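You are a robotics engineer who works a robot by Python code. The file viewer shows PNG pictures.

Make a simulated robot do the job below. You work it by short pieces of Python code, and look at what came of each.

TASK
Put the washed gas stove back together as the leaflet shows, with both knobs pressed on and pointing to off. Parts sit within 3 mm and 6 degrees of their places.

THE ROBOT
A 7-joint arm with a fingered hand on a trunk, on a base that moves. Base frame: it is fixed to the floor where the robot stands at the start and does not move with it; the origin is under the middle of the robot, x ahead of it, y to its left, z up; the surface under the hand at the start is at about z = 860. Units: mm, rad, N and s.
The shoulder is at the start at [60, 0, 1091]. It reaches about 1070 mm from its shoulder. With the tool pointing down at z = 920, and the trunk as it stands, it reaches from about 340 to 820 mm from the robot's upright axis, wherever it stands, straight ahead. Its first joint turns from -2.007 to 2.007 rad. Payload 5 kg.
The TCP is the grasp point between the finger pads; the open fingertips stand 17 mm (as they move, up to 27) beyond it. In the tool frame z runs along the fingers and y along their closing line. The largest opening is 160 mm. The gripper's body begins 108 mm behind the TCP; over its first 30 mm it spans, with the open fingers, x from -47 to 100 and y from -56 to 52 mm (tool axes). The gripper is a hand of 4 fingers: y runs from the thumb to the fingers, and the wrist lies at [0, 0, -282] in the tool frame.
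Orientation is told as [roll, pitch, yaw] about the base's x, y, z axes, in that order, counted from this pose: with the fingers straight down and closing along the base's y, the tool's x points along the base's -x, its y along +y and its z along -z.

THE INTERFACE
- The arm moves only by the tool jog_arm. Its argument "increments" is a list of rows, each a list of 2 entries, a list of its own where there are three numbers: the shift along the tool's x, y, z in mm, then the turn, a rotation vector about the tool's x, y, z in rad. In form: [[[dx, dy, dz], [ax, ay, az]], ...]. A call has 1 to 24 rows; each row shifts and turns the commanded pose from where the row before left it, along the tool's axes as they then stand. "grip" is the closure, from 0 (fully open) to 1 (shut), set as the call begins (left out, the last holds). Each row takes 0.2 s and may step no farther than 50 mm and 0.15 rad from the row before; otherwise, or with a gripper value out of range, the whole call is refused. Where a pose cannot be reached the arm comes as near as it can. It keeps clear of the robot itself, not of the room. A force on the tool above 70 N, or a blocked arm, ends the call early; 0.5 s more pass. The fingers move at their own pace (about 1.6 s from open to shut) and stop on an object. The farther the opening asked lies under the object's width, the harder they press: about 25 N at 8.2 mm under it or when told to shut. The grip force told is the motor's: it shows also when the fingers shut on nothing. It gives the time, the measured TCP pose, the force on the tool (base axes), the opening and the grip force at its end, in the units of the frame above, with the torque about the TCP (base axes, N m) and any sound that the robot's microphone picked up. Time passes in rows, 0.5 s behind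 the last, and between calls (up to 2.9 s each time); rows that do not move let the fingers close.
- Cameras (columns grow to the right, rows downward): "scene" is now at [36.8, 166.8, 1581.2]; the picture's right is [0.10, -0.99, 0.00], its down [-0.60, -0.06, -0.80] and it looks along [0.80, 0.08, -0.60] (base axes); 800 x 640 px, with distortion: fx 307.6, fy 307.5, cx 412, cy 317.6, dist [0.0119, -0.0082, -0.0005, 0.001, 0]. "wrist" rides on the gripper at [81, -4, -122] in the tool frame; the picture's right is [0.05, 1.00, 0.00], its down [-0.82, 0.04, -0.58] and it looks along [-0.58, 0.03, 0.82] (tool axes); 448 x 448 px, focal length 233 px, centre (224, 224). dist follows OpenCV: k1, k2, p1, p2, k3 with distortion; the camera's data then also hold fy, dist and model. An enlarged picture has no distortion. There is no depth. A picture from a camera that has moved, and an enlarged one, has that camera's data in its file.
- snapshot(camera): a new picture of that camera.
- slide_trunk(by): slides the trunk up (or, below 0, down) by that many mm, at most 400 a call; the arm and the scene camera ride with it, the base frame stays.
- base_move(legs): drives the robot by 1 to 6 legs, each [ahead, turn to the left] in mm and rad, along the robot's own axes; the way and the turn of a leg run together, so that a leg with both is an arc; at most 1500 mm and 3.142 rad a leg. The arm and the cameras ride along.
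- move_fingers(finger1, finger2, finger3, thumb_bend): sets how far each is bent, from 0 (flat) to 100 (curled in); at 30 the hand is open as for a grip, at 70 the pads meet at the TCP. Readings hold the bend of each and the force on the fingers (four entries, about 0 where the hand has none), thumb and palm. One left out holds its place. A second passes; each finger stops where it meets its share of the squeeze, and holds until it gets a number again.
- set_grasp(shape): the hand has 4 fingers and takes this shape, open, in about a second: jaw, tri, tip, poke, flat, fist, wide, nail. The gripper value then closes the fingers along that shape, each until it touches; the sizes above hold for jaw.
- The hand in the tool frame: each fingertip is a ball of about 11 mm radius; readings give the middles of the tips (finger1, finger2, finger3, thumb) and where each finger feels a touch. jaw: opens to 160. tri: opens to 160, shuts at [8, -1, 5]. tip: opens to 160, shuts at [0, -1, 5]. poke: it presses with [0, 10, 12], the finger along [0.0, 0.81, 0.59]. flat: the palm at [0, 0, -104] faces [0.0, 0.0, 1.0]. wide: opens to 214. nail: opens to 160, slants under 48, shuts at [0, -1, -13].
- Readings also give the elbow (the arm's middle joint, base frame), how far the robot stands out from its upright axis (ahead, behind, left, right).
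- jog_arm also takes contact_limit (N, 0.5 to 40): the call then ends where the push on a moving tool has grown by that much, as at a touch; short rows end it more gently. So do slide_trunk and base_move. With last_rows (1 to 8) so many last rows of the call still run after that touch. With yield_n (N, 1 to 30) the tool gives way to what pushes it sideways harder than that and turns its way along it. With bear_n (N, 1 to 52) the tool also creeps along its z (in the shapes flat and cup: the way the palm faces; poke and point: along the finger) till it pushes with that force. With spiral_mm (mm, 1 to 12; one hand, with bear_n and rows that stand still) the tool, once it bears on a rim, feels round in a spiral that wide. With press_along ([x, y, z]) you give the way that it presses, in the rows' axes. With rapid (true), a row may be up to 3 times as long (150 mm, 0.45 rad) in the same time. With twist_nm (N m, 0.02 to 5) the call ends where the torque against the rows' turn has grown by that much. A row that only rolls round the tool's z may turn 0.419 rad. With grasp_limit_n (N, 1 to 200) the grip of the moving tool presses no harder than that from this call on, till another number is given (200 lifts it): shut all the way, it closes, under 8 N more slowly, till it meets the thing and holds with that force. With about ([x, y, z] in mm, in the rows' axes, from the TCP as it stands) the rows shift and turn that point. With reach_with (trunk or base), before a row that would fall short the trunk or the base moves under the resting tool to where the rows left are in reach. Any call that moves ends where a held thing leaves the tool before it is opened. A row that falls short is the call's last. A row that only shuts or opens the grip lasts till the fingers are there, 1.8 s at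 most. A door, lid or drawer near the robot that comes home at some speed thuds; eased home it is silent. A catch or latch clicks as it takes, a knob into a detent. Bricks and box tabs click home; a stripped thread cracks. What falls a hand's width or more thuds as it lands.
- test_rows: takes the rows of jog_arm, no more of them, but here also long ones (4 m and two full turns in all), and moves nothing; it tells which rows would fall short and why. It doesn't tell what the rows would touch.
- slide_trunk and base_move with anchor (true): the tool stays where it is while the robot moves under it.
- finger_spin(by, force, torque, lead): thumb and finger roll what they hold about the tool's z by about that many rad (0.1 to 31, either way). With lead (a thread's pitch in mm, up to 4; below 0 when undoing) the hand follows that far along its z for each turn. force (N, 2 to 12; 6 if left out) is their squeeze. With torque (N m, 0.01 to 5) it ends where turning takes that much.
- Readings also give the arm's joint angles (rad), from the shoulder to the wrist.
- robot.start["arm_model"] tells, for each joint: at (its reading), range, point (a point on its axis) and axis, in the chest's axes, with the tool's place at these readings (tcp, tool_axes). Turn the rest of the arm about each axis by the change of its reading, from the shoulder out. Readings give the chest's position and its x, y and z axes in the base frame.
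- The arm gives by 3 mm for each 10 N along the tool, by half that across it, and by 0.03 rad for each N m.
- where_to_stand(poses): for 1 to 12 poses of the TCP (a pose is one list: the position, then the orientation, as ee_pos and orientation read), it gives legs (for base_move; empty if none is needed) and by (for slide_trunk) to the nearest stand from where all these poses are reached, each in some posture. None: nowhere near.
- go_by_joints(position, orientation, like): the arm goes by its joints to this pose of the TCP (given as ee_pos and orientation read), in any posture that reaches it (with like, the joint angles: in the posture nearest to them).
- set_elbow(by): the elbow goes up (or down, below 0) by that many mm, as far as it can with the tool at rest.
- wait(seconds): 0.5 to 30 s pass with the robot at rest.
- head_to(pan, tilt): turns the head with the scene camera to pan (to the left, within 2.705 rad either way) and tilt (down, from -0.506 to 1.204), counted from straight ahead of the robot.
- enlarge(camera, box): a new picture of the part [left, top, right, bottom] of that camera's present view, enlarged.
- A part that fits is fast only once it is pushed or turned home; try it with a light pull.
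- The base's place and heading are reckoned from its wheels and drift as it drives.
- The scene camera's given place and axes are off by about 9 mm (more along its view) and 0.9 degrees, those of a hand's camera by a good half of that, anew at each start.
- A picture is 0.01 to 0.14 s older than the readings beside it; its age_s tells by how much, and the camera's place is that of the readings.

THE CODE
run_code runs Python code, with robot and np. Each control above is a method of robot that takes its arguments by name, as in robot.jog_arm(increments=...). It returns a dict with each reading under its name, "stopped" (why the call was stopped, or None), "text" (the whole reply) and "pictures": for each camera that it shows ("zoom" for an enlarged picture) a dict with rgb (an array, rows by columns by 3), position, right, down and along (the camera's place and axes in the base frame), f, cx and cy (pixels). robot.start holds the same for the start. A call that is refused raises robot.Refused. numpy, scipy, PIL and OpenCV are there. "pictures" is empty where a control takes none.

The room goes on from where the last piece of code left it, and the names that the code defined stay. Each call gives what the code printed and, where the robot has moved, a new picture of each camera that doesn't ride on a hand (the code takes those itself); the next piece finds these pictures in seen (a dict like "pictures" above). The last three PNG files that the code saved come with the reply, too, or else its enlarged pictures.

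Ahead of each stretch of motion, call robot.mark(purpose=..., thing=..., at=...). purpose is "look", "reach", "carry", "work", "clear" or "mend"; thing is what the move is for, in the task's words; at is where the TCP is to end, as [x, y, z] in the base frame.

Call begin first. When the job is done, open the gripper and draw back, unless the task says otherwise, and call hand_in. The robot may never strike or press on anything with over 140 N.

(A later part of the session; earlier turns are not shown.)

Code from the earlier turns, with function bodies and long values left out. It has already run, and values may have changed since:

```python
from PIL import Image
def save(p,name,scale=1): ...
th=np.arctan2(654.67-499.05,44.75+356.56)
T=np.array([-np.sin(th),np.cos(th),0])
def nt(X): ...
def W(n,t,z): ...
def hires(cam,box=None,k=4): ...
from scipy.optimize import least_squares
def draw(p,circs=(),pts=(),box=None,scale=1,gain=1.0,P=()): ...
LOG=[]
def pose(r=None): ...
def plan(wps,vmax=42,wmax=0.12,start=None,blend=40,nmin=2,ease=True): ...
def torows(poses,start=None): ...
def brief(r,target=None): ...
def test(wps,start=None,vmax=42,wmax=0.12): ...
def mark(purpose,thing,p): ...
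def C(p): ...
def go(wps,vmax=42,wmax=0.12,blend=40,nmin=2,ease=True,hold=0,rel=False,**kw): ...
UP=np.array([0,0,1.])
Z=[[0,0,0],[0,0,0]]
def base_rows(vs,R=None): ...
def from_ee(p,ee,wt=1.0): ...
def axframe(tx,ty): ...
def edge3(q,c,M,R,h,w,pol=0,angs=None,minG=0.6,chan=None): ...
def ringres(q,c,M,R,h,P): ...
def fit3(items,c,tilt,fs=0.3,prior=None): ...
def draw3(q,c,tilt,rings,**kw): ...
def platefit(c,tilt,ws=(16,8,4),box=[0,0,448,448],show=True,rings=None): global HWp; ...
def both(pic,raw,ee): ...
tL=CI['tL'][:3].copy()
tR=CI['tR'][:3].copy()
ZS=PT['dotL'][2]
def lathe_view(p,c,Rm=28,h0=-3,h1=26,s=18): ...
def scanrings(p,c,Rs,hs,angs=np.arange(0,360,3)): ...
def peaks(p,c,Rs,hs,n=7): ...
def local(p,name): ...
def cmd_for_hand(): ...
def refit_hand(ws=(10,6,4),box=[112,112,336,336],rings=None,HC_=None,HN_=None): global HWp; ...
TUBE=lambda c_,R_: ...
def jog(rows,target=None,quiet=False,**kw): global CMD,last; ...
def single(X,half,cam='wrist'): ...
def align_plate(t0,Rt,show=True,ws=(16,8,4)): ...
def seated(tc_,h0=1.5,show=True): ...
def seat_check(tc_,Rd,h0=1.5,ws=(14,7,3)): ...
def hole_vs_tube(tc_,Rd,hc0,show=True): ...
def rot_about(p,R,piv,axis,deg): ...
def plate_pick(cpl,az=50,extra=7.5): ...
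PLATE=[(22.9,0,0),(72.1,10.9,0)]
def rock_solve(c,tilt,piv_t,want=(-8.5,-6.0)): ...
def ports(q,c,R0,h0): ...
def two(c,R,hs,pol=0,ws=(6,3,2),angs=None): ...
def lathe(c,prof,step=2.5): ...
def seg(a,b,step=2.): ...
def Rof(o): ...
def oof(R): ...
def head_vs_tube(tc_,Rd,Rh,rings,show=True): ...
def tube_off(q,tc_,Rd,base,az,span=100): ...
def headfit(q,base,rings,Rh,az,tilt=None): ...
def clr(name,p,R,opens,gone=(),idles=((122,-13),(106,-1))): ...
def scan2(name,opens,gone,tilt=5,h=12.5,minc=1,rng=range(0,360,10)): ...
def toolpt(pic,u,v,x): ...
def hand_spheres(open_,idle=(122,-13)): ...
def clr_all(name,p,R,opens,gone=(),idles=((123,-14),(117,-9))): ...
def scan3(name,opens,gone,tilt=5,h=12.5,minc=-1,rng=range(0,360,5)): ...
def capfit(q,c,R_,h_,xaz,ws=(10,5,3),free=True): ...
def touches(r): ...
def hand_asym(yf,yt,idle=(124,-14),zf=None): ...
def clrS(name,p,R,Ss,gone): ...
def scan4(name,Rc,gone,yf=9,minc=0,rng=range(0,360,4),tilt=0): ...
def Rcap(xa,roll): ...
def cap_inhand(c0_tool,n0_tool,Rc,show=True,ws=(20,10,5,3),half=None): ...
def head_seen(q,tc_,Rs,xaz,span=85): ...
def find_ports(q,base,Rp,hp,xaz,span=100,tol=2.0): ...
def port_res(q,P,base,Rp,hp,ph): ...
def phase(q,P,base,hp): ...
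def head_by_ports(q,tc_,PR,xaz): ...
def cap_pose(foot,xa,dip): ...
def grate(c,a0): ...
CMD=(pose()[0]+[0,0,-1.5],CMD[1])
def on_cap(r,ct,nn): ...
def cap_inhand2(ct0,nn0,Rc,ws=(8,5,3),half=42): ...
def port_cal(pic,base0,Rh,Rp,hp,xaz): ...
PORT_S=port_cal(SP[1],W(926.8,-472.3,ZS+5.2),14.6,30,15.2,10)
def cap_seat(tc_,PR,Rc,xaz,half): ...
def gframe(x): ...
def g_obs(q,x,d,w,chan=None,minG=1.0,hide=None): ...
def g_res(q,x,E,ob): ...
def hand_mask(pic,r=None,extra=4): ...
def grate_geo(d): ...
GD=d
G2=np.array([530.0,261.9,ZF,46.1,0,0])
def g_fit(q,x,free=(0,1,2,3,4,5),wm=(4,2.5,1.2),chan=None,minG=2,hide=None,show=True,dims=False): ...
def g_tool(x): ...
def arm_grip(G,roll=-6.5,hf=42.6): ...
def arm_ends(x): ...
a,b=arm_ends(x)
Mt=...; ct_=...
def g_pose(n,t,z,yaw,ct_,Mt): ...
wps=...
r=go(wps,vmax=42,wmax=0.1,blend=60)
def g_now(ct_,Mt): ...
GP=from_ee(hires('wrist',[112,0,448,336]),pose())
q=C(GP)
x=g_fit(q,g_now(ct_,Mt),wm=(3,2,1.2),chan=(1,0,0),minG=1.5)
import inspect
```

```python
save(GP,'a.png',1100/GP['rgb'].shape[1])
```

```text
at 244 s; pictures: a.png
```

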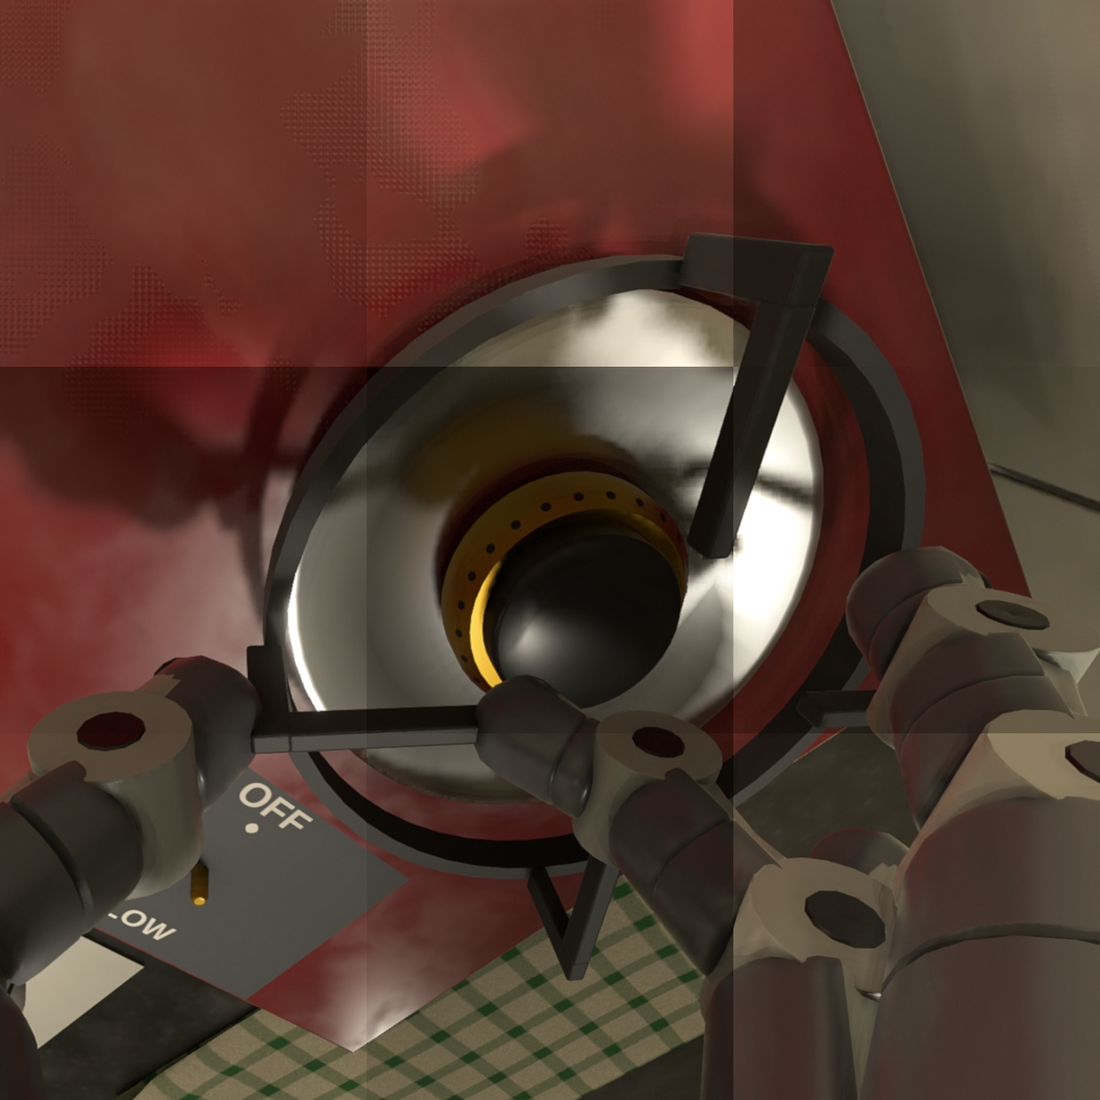

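```python
q=C(GP); print('cam',nt(q['position']), 'tR',tR, nt(np.r_[tR[:2],ZS]))
d=nt(q['position'])-nt(np.r_[tR[:2],ZS]); xaz=np.degrees(np.arctan2(d[1],d[0])); print(xaz)
for xa in (xaz,):
    hb_,P=head_by_ports(q,tR,PORT_S,xa)
# plate rim
c=np.r_[hb_[:2],ZS]
Image.fromarray(draw(q,circs=[(c+[0,0,11.9],72),(c,72)],P=[P] if np.array(P).ndim==2 else [],box=[300,250,1250,1150],scale=1.2,gain=1.3)).save('a.png')
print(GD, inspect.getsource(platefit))
```

```text
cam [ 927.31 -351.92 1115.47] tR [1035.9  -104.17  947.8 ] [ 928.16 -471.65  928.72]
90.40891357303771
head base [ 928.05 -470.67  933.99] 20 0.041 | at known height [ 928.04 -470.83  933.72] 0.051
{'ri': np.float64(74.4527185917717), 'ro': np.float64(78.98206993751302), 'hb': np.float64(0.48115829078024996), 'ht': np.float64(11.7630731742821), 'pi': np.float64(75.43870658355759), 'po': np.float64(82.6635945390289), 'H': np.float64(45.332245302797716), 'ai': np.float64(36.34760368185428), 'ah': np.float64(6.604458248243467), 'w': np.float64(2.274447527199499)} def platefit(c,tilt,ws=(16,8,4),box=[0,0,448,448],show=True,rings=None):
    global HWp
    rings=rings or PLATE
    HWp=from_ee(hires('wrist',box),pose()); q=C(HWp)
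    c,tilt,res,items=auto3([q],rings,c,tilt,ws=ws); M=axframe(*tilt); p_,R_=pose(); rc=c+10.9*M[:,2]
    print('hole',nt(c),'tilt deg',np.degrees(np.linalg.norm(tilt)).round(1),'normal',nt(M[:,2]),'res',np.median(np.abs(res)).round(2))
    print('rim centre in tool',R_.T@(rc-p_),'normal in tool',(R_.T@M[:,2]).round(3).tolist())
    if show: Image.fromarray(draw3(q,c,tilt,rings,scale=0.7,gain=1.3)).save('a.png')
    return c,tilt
at 244 s; pictures: a.png
```

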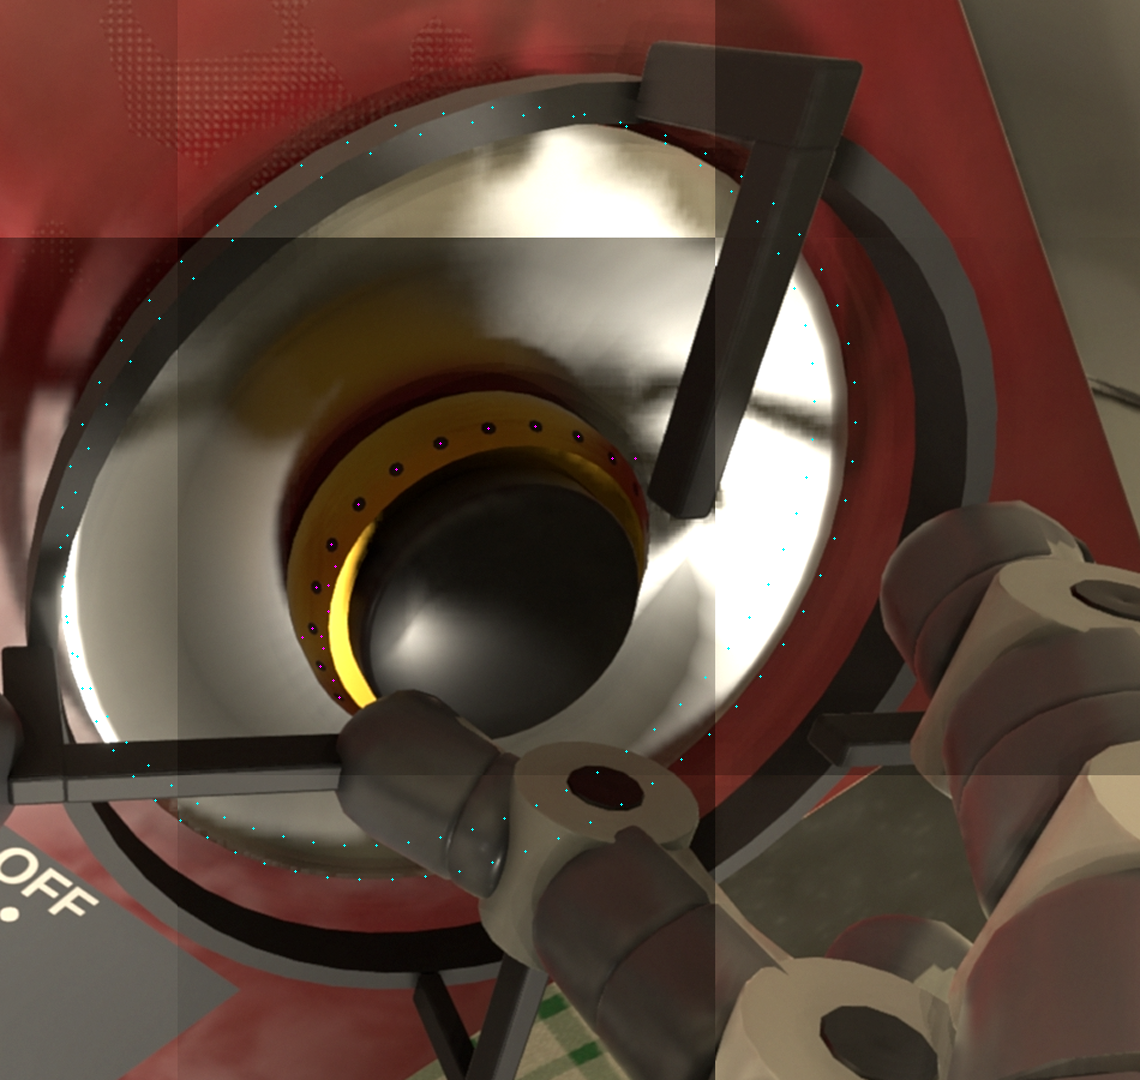

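```python
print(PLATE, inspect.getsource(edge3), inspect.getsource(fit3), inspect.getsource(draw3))
c=W(927.5,-470.8,ZS+1); M=np.eye(3)
Image.fromarray(draw(q,circs=[(c+[0,0,10.9],72),(c+[0,0,10.9],69)],box=[250,250,1150,1150],scale=1.25,gain=1.5)).save('a.png')
```

```text
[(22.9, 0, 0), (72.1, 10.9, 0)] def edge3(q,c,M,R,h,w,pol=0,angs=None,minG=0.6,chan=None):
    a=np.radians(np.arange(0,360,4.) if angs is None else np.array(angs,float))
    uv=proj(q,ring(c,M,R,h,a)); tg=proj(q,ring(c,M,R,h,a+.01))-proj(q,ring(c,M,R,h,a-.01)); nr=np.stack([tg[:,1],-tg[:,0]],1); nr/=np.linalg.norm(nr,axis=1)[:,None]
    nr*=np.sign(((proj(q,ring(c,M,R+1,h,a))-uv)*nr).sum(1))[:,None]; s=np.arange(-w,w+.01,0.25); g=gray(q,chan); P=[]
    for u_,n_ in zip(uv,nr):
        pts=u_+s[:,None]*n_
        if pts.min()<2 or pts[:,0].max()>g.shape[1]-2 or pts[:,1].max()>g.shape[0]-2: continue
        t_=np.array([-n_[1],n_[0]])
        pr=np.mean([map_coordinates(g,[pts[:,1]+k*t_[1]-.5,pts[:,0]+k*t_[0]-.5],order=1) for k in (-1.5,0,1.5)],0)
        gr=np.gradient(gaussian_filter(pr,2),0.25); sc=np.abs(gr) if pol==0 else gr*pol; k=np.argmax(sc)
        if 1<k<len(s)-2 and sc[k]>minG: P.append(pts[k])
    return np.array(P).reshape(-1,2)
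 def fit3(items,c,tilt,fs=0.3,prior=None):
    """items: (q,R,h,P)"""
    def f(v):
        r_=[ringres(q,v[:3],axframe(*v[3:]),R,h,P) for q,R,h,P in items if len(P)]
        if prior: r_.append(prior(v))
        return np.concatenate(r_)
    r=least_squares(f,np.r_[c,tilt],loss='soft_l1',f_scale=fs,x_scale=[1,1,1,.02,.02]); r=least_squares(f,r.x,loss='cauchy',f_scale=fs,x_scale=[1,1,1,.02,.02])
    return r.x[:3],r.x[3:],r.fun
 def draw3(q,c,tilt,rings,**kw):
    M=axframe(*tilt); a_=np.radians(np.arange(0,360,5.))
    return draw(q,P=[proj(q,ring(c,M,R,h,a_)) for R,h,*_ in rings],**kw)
at 244 s; pictures: a.png
```

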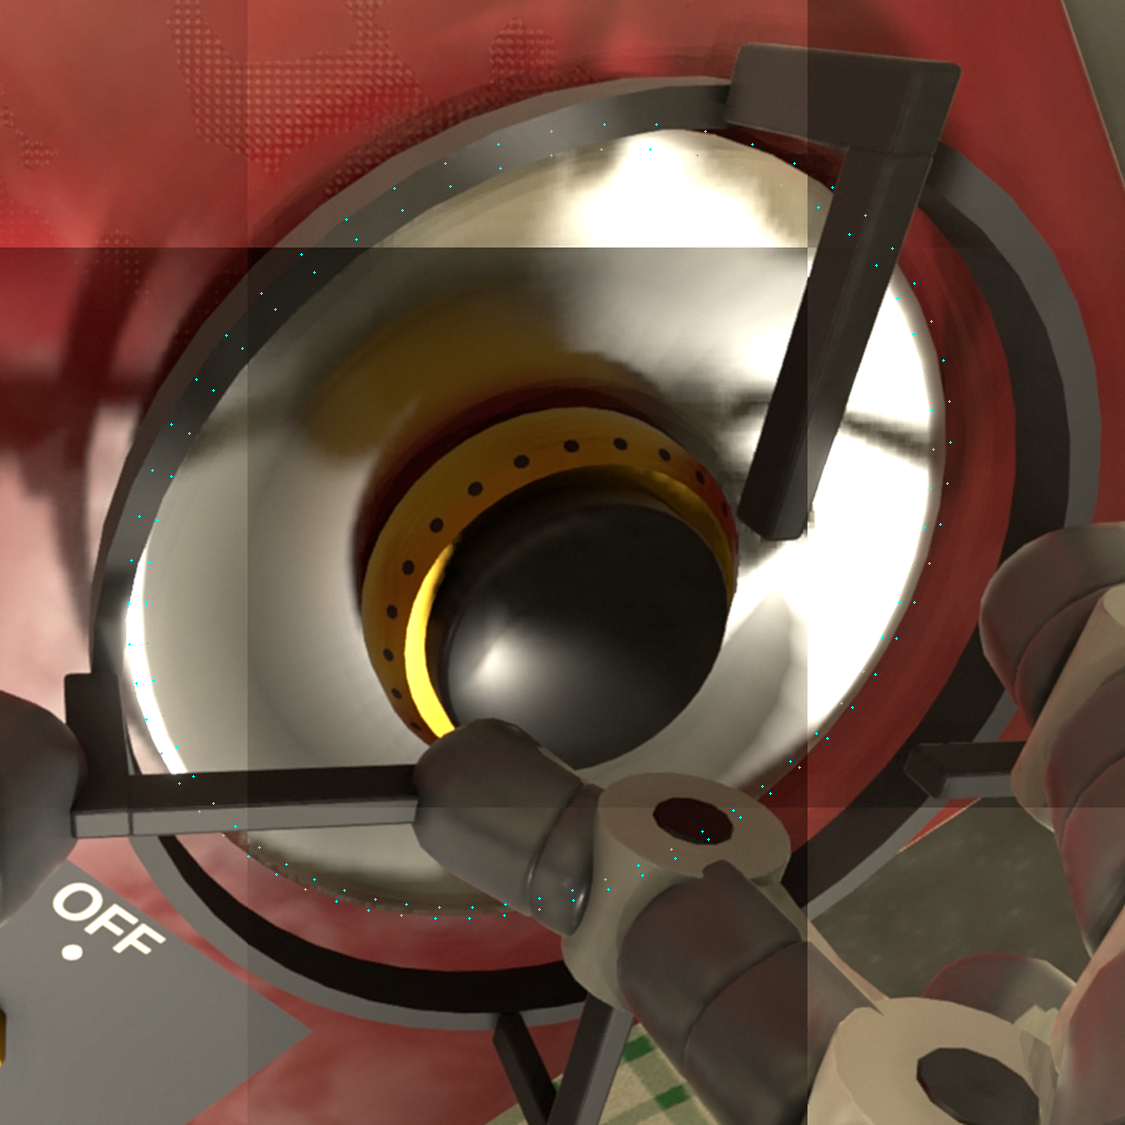

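```python
ct_,Mt=g_tool(x)
p0,R0_=pose(); mark('carry','grate onto the right burner',p0+[0,0,-24.5])
dz=[3,4,3.5,2.5,2,2,1.5,1.5,1.2,1,1,1,1,1]
vs=[np.array([0,0,-d_])+(0.4*T if i==0 else 0) for i,d_ in enumerate(dz)]
r=jog(base_rows(vs),contact_limit=3.5); touches(r)
print(g_now(ct_,Mt))
GP=from_ee(hires('wrist',[56,56,392,392]),pose()); x=g_fit(C(GP),g_now(ct_,Mt),chan=(1,0,0),minG=1.5)
```

```text
in tool: foot centre [ 0.33 52.58 53.55] post corners [  0.19 -22.66  -3.73] [ -0.15 141.45  21.26]
t=247.7 stop=stopped in row 14: the force on the tool changed by as much as was asked; the commanded pose now lies on the row's line, as far along as the tool got nt=[ 884.66 -431.43  974.5 ] F=[-0.6 -0.9 -1.5] T=[0.09 0.23 0.01] w=41.5 gf=22.3 ff=[0.0, 20.9, 0.0, 0.0, 21.0, 0.1]
   q [0.084, 0.883, -0.293, 1.246, -0.11, 1.072, 0.155] elbow [ 514.11 -280.66 1412.4 ] chest z 1197.8 tips [[30.4, 93.3, 3.5], [-0.1, 30.0, 5.6], [-29.8, 107.7, -0.9], [0.1, -34.8, 4.8]]
   >> touch: [-, [0.4, 23.4, 4.7], -, [-0.4, -25.4, 4.9]]
   >> joints allow a turn about the tool's z of: [3.665, -3.491]
   >> stopped in row 14: the force on the tool changed by as much as was asked; the commanded pose now lies on the row's line, as far along as the tool got
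   f1 ball nt [ 972.52 -474.08  120.71]
   f2 ball nt [ 906.5  -452.72  109.42] touch h 109.3 d [ 0.5 -6.6 -0.9]
   f3 ball nt [ 940.44 -526.75  127.56]
   th ball nt [ 860.47 -407.96  100.59] touch h 101.9 d [-0.5  9.4  0.1]
[ 927.78 -473.08  929.35   45.81    0.      0.  ]
grate [ 927.7 -472.9  930.    45.9] normal [-0.007, 0.006, 1.0] tilt 0.5 res 0.17 177
at 248 s; pictures: scene, a.png
```

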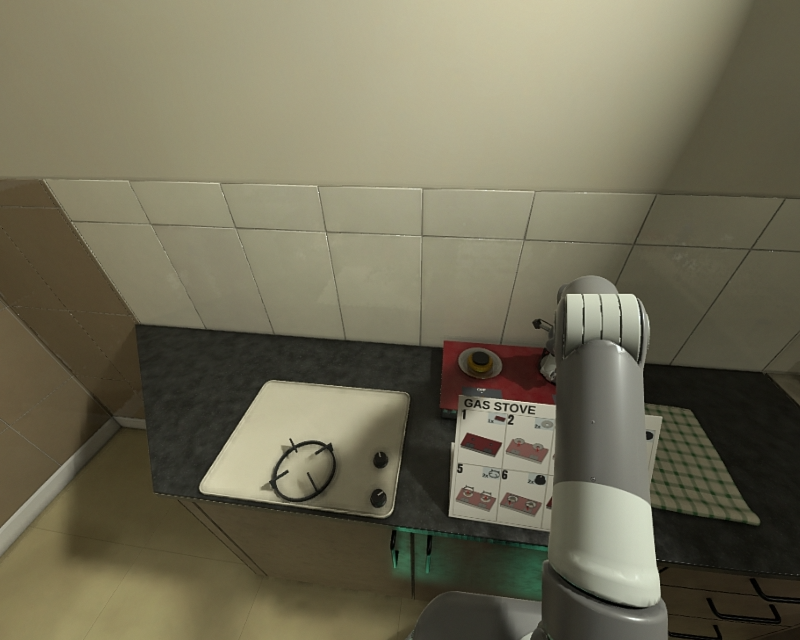

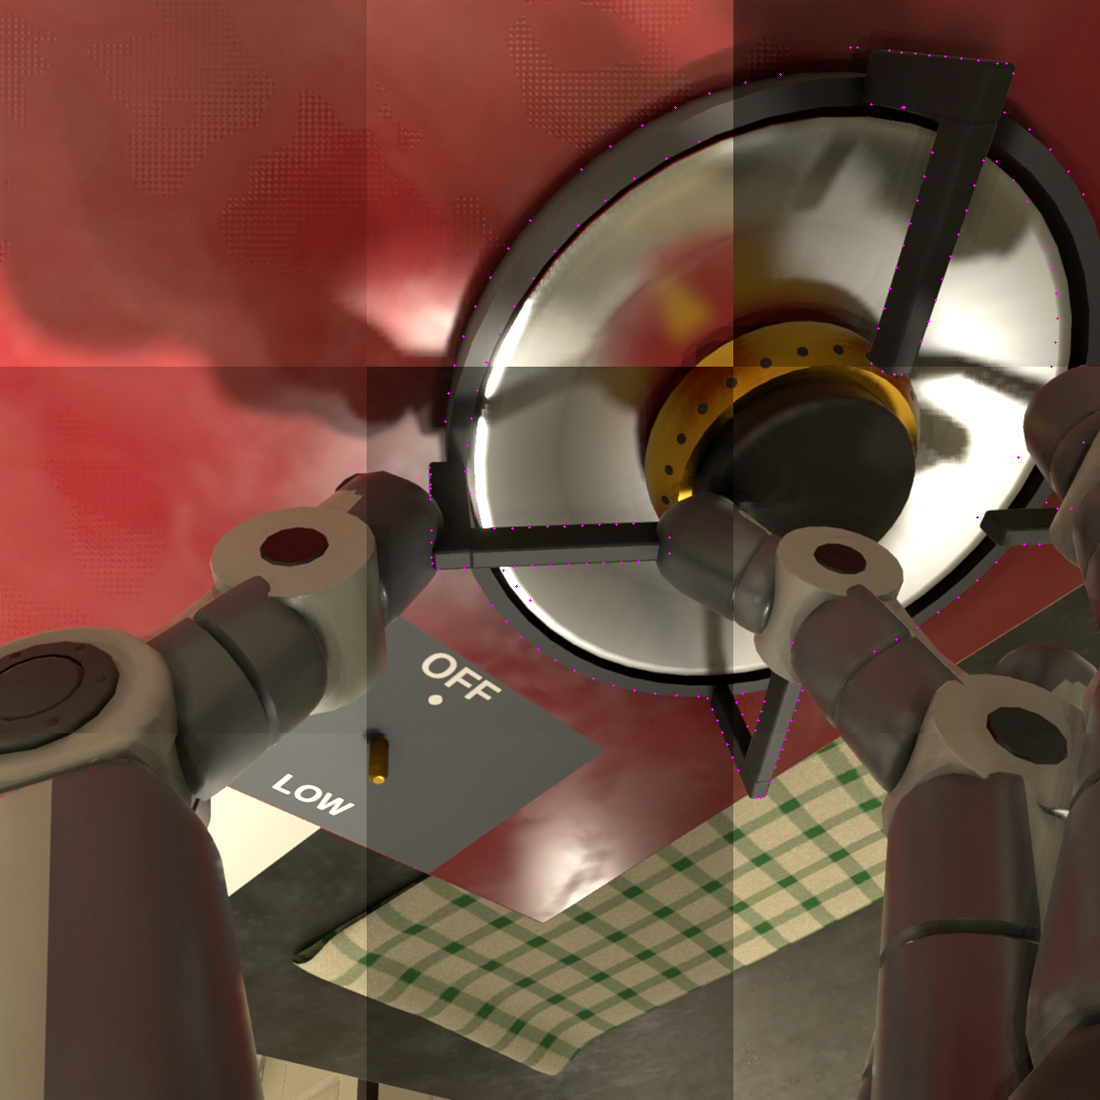

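```python
GP=from_ee(hires('wrist',[112,56,448,392]),pose()); q=C(GP); x=g_fit(q,x,chan=(1,0,0),minG=1.5,show=False)
x2=g_fit(q,np.r_[x[:2],ZS,x[3],0,0],free=(0,1,3),chan=(1,0,0),minG=1.5,show=False)
hb_,P=head_by_ports(q,tR,PORT_S,90)
c=np.r_[hb_[:2],ZS+1]; 
it=edge3(q,c,np.eye(3),72.1,10.9,10,-1,minG=3)
s_=least_squares(lambda v:ringres(q,np.r_[v,ZS+1],np.eye(3),72.1,10.9,it),c[:2],loss='cauchy',f_scale=0.3); print('plate',nt(np.r_[s_.x,ZS]),np.median(np.abs(s_.fun)),len(it))
Image.fromarray(draw(q,P=[it],box=[200,50,1250,1000],scale=1.15,gain=1.4)).save('a.png')
print([ (l['clock'],l['ft_force']) for l in LOG[-4:]])
```

```text
grate [ 927.6 -473.   929.7   45.8] normal [-0.002, 0.003, 1.0] tilt 0.2 res 0.16 186
grate [ 927.5 -473.9  928.7   45.7] normal [0.0, 0.0, 1.0] tilt 0.0 res 0.33 176
head base [ 928.3  -472.13  934.38] 15 0.063 | at known height [ 928.29 -472.55  933.72] 0.102
plate [ 927.43 -472.08  928.72] 0.28270324844032757 73
[(237.8, [0.3, -0.8, 0.6]), (239.3, [0.2, -0.4, -2.3]), (244.1, [0.5, 0.4, -3.3]), (247.7, [-0.6, -0.9, -1.5])]
at 248 s; pictures: a.png
```

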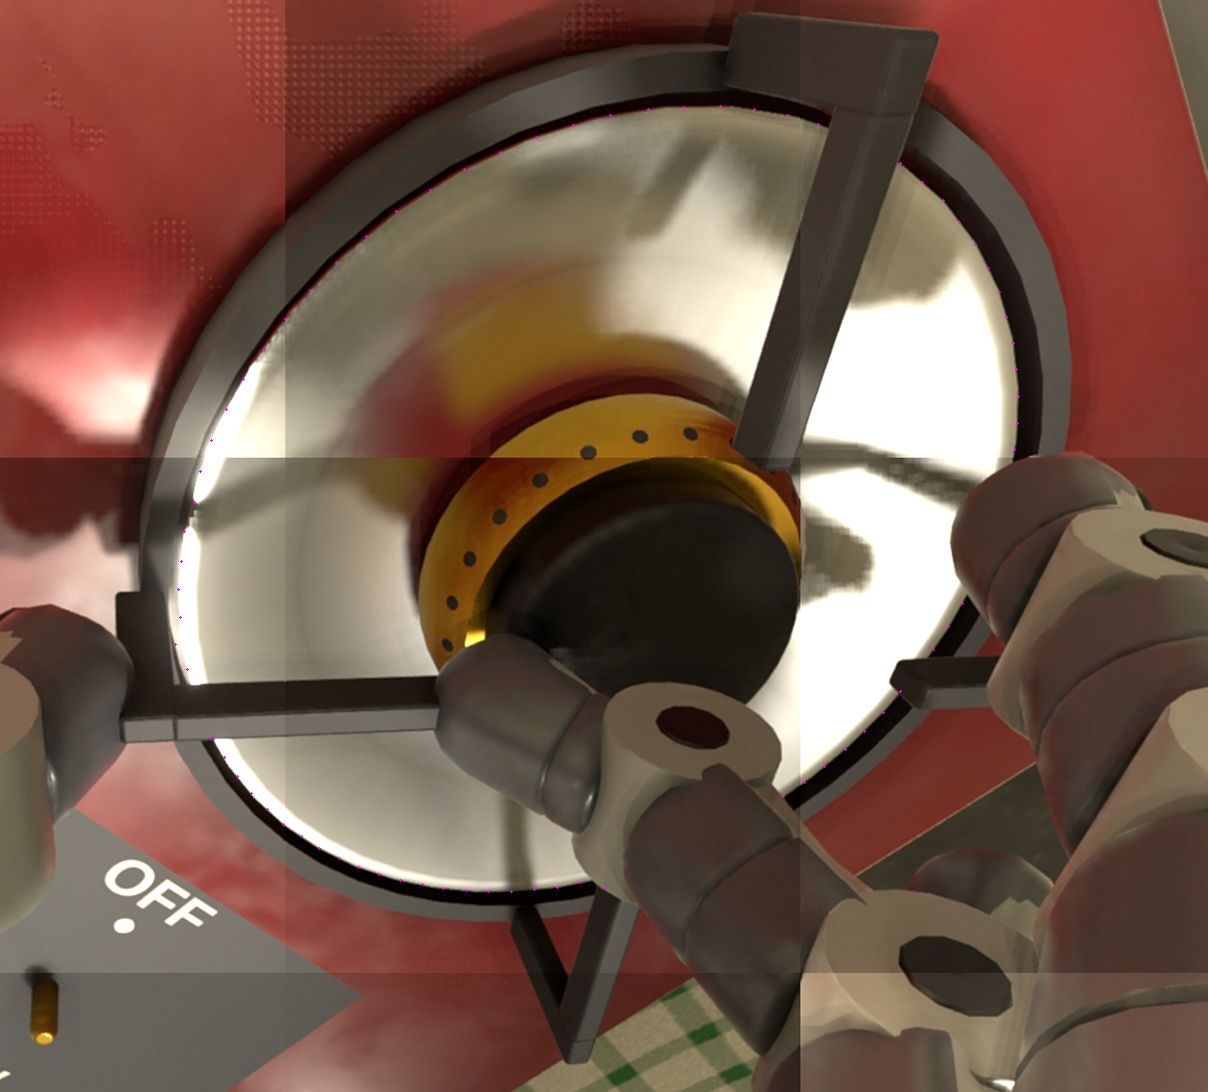

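```python
p0,R0_=pose(); mark('clear','grate on the right burner',p0+[0,0,60])
r=jog([Z],grip=1-56/160); touches(r)
GP=from_ee(hires('wrist',[112,56,448,392]),pose()); q=C(GP); x=g_fit(q,x,chan=(1,0,0),minG=1.5)
hb_,P=head_by_ports(q,tR,PORT_S,90); arm_ends(x)
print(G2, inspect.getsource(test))
gA,RAg=arm_grip(G2); print(nt(gA))
```

```text
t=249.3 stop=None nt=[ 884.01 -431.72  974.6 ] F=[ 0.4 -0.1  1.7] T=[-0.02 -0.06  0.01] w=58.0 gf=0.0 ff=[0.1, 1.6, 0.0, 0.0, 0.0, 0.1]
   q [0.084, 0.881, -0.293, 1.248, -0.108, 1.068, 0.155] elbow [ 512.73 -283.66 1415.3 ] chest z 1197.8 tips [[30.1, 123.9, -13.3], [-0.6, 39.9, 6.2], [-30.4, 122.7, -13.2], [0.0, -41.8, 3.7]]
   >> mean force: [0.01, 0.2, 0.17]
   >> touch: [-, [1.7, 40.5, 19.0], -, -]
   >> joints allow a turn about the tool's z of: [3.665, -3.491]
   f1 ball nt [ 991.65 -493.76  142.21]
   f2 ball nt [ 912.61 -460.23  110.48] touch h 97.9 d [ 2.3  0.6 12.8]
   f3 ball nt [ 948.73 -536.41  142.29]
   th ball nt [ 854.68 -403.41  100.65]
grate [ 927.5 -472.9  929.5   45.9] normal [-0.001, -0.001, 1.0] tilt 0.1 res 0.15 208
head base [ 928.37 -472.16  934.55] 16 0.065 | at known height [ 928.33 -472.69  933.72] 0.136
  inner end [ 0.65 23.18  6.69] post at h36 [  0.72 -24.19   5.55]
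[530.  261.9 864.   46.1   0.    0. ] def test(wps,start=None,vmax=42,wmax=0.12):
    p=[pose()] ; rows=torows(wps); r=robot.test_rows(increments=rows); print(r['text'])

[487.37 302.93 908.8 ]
at 249 s; pictures: scene, a.png
```

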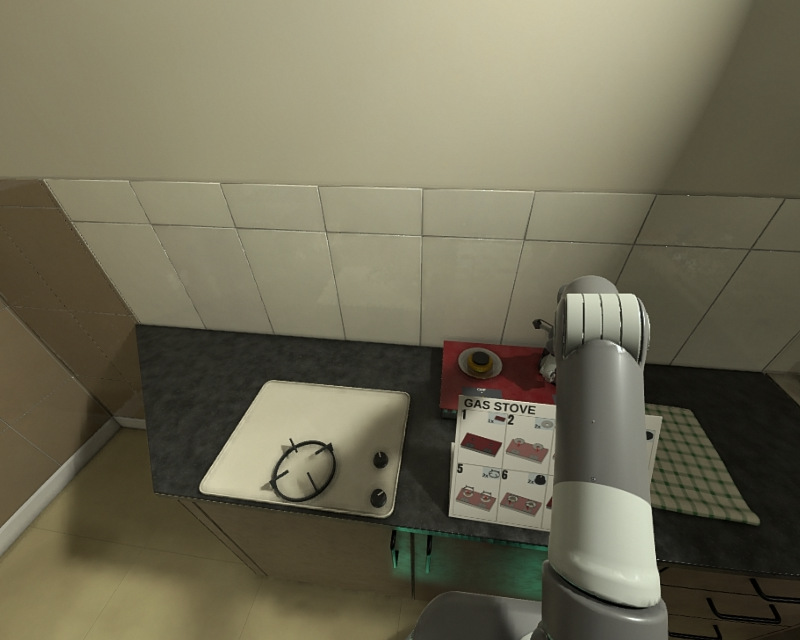

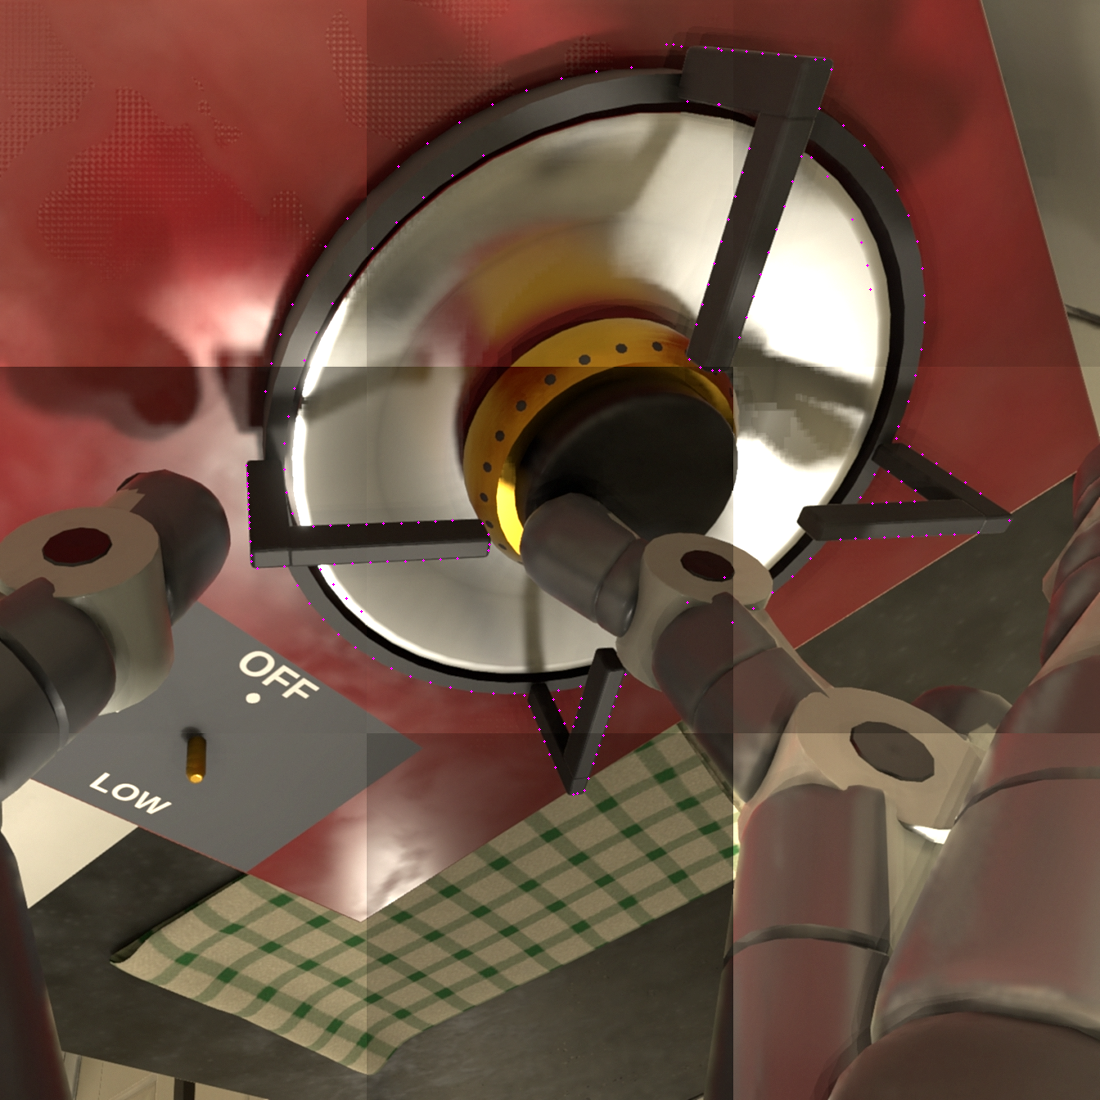

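```python
SR1=single(W(783,-474.6,ZS+8),45); SR1g=GP
p0,R0_=pose()
gA,RAg=arm_grip(G2)
mark('clear','grate on the right burner',p0+[0,0,45])
hov=gA+[0,0,25]
wps=[(p0+[0,0,52],R0_),(W(870,-100,1035),RAg),(W(500,290,1000),RAg),(hov+[0,0,20],RAg),(hov,RAg)]
ps=plan(wps,vmax=48,start=CMD,blend=35); print(len(ps)); 
for p_,R_ in ps: print(nt(p_).round(0),end=' ')
print(robot.test_rows(increments=torows(ps,CMD)[:24])['text'])
save(SR1,'a.png',2)
```

```text
23
[ 884. -432.  991.] [ 884. -426. 1019.] [ 882. -387. 1028.] [ 880. -340. 1029.] [ 878. -293. 1030.] [ 876. -246. 1031.] [ 874. -199. 1032.] [ 872. -152. 1034.] [ 866. -107. 1034.] [ 841.  -70. 1032.] [ 809.  -36. 1029.] [ 777.   -2. 1026.] [ 745.   32. 1023.] [ 712.   66. 1020.] [ 680.  100. 1017.] [ 648.  134. 1014.] [ 615.  168. 1011.] [ 583.  202. 1008.] [ 551.  237. 1005.] [ 518.  271. 1002.] [495. 295. 981.] [488. 303. 950.] [487. 303. 934.] every row is in reach
fingertips at the last pose, as now bent (base frame): [[464.0, 437.0, 961.0], [377.0, 440.0, 932.0], [440.0, 382.0, 960.0], [303.0, 471.0, 925.0]]
at 249 s; pictures: scene, a.png
```

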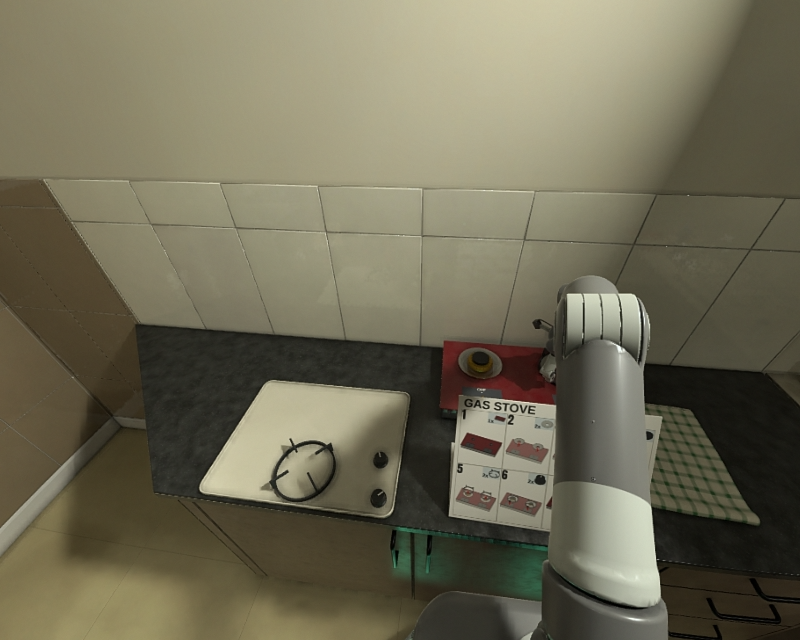

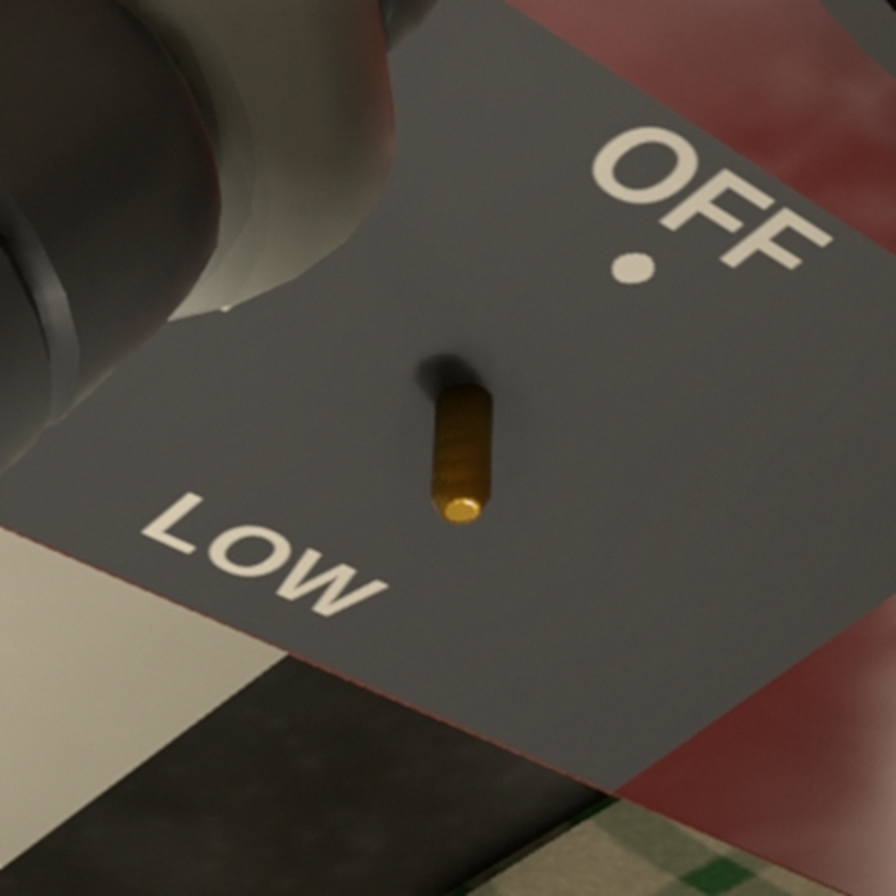

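```python
r=jog(base_rows([[0,0,8],[0,0,16],[0,0,21]]),quiet=True); print(r['stopped'],nt(pose()[0]))
if r['stopped']: brief(r)
else:
    GPr=from_ee(hires('wrist',[112,112,448,448]),pose()); q=C(GPr); x1=g_fit(q,x,chan=(1,0,0),minG=1.5,show=False); hb_,P=head_by_ports(q,tR,PORT_S,90)
    SR2=single(W(783,-474.6,ZS+8),45); capR=cap_seat(tR,PORT_S,24.0,90,45) if False else single(np.r_[tR[:2],ZS+21],45)
    mark('reach','second grate',gA)
    r=go([(W(870,-100,1035),RAg),(W(500,290,1000),RAg),(hov+[0,0,20],RAg),(hov,RAg)],vmax=48,blend=35,grip=1-58/160)
    GP=from_ee(hires('wrist',[112,56,448,392]),pose()); x=g_fit(C(GP),G2,free=(0,1,2,3)); arm_ends(x)
    save(capR,'b.png',2)
```

```text
None [ 881.4  -430.71 1017.4 ]
grate [ 925.8 -472.5  928.3   45.9] normal [-0.002, 0.003, 1.0] tilt 0.2 res 0.13 161
head base [ 926.6  -471.77  932.91] 23 0.107 | at known height [ 926.62 -471.36  933.72] 0.16
t=255.8 stop=None nt=[484.24 300.88 934.9 ] F=[-0.1  0.8 -0.5] T=[ 0.   -0.03 -0.02] w=57.5 gf=0.1 ff=[0.0, 0.1, 0.0, 0.1, 0.1, 0.0] err=[-3.13 -2.05  1.1 ] rot=[-0.07 -0.32  0.12]
   q [-1.262, 0.831, -0.243, 1.447, -0.208, 1.073, 1.555] elbow [ 284.9    44.61 1432.6 ] chest z 1197.8 tips [[30.7, 123.1, -15.8], [0.2, 39.0, 6.7], [-30.4, 122.7, -13.2], [0.0, -41.8, 3.7]]
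   >> joints allow a turn about the tool's z of: [2.618, -5.061]
grate [531.8 260.5 864.6  46.1] normal [0.0, 0.0, 1.0] tilt 0.0 res 0.12 238
  inner end [ 3.73 22.73 31.22] post at h36 [  3.79 -24.65  31.6 ]
at 256 s; pictures: scene, a.png, b.png
```

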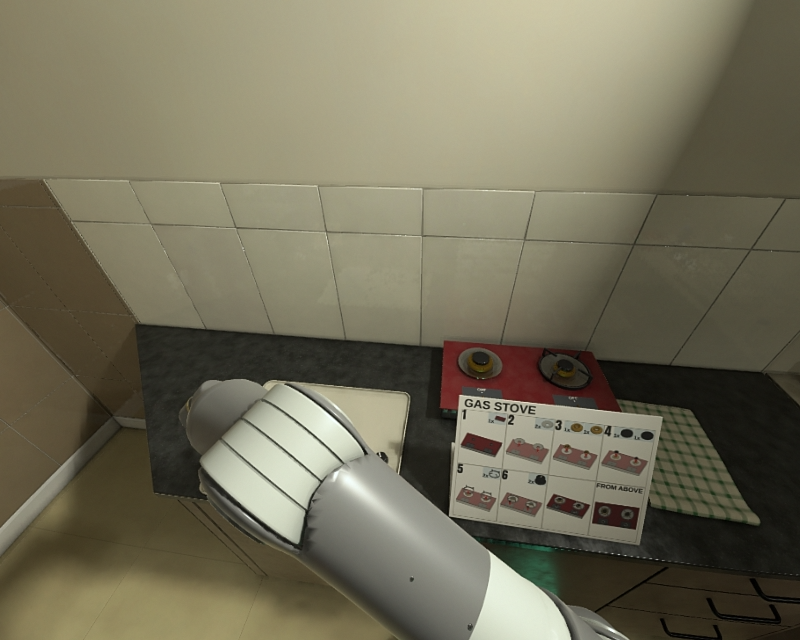

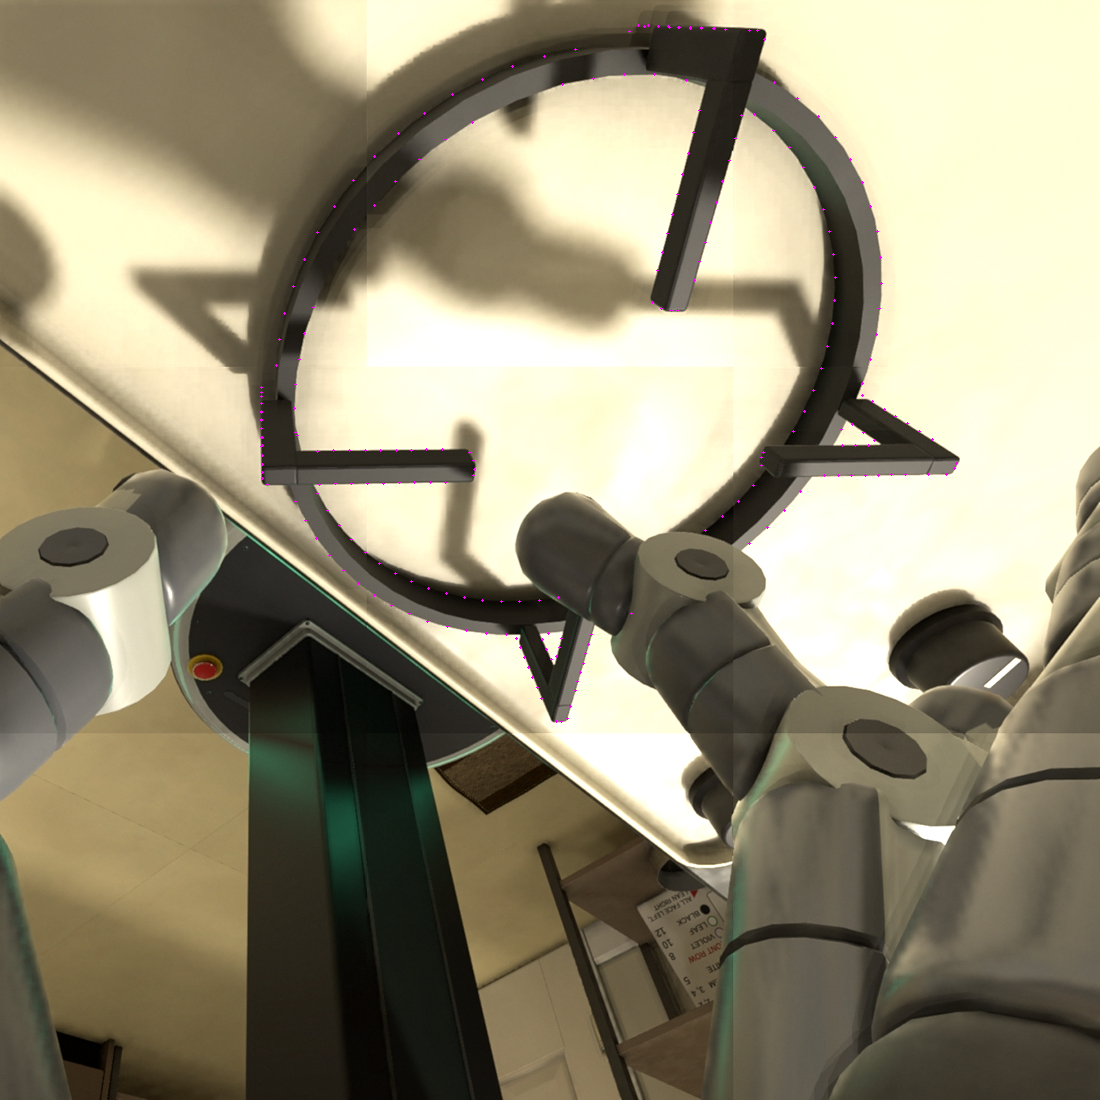

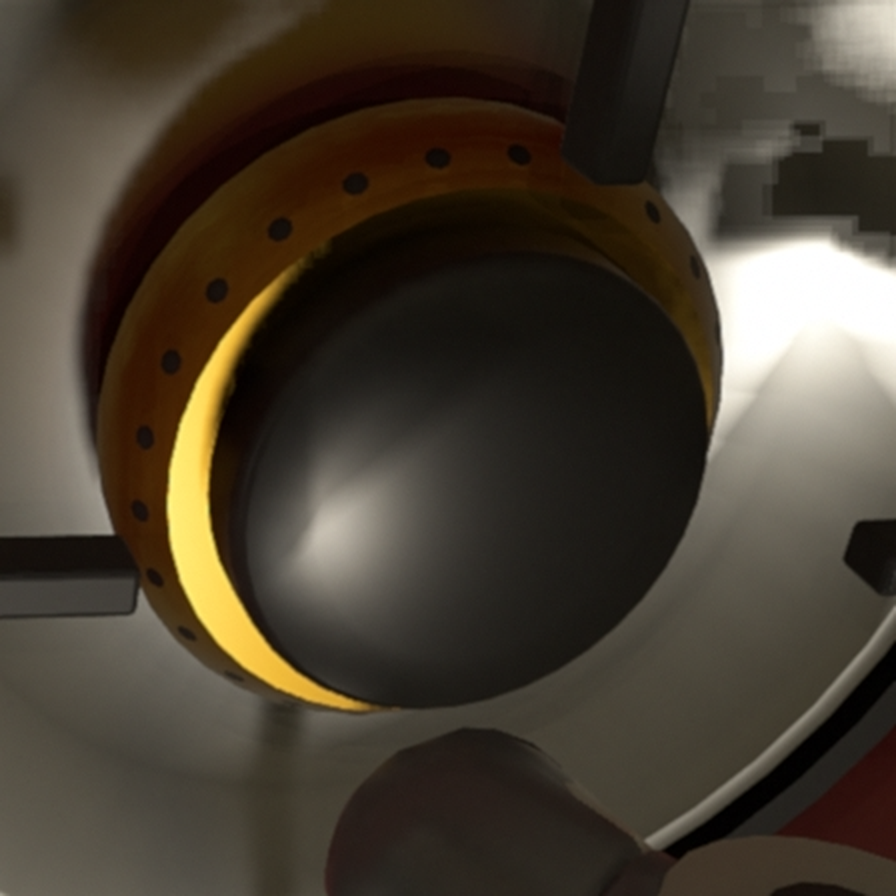

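```python
a_,b_=arm_ends(x); p0,R0_=pose()
d=R0_@np.array([a_[0],a_[1]-23.2,a_[2]-6.3]); print(nt(p0+d), nt(d))
dxy=np.r_[d[:2],0]
vs=[dxy*0.45+[0,0,d[2]*0.2],dxy*0.45+[0,0,d[2]*0.3],dxy*0.1+[0,0,d[2]*0.3],[0,0,d[2]*0.2]]
r=jog(base_rows(vs),contact_limit=6); touches(r)
GP=from_ee(hires('wrist',[112,56,448,392]),pose()); x=g_fit(C(GP),x,free=(0,1,2,3)); arm_ends(x)
```

```text
inner end [ 3.73 22.73 31.22] post at h36 [  3.79 -24.65  31.6 ]
[488.64 301.86 910.11] [  4.4    0.99 -24.79]
t=257.2 stop=None nt=[489.65 302.1  909.2 ] F=[ 0.2 -0.2  0. ] T=[-0.01 -0.02 -0.03] w=57.5 gf=0.1 ff=[0.1, 0.0, 0.0, 0.1, 0.1, 0.0]
   q [-1.248, 0.874, -0.234, 1.436, -0.188, 1.03, 1.562] elbow [ 288.19   53.1  1416.3 ] chest z 1197.8 tips [[30.7, 123.1, -15.8], [0.2, 39.0, 6.7], [-30.4, 122.7, -13.2], [0.0, -41.8, 3.7]]
   >> joints allow a turn about the tool's z of: [2.443, -5.061]
   f1 ball nt [597.93 241.15  75.29]
   f2 ball nt [518.37 274.97  43.1 ]
   f3 ball nt [555.67 197.02  72.6 ]
   th ball nt [459.94 330.48  36.65]
grate [531.5 261.2 863.8  46.2] normal [0.0, 0.0, 1.0] tilt 0.0 res 0.11 230
  inner end [-0.66 21.95  6.04] post at h36 [ -0.57 -25.43   6.51]
at 257 s; pictures: scene, a.png
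```

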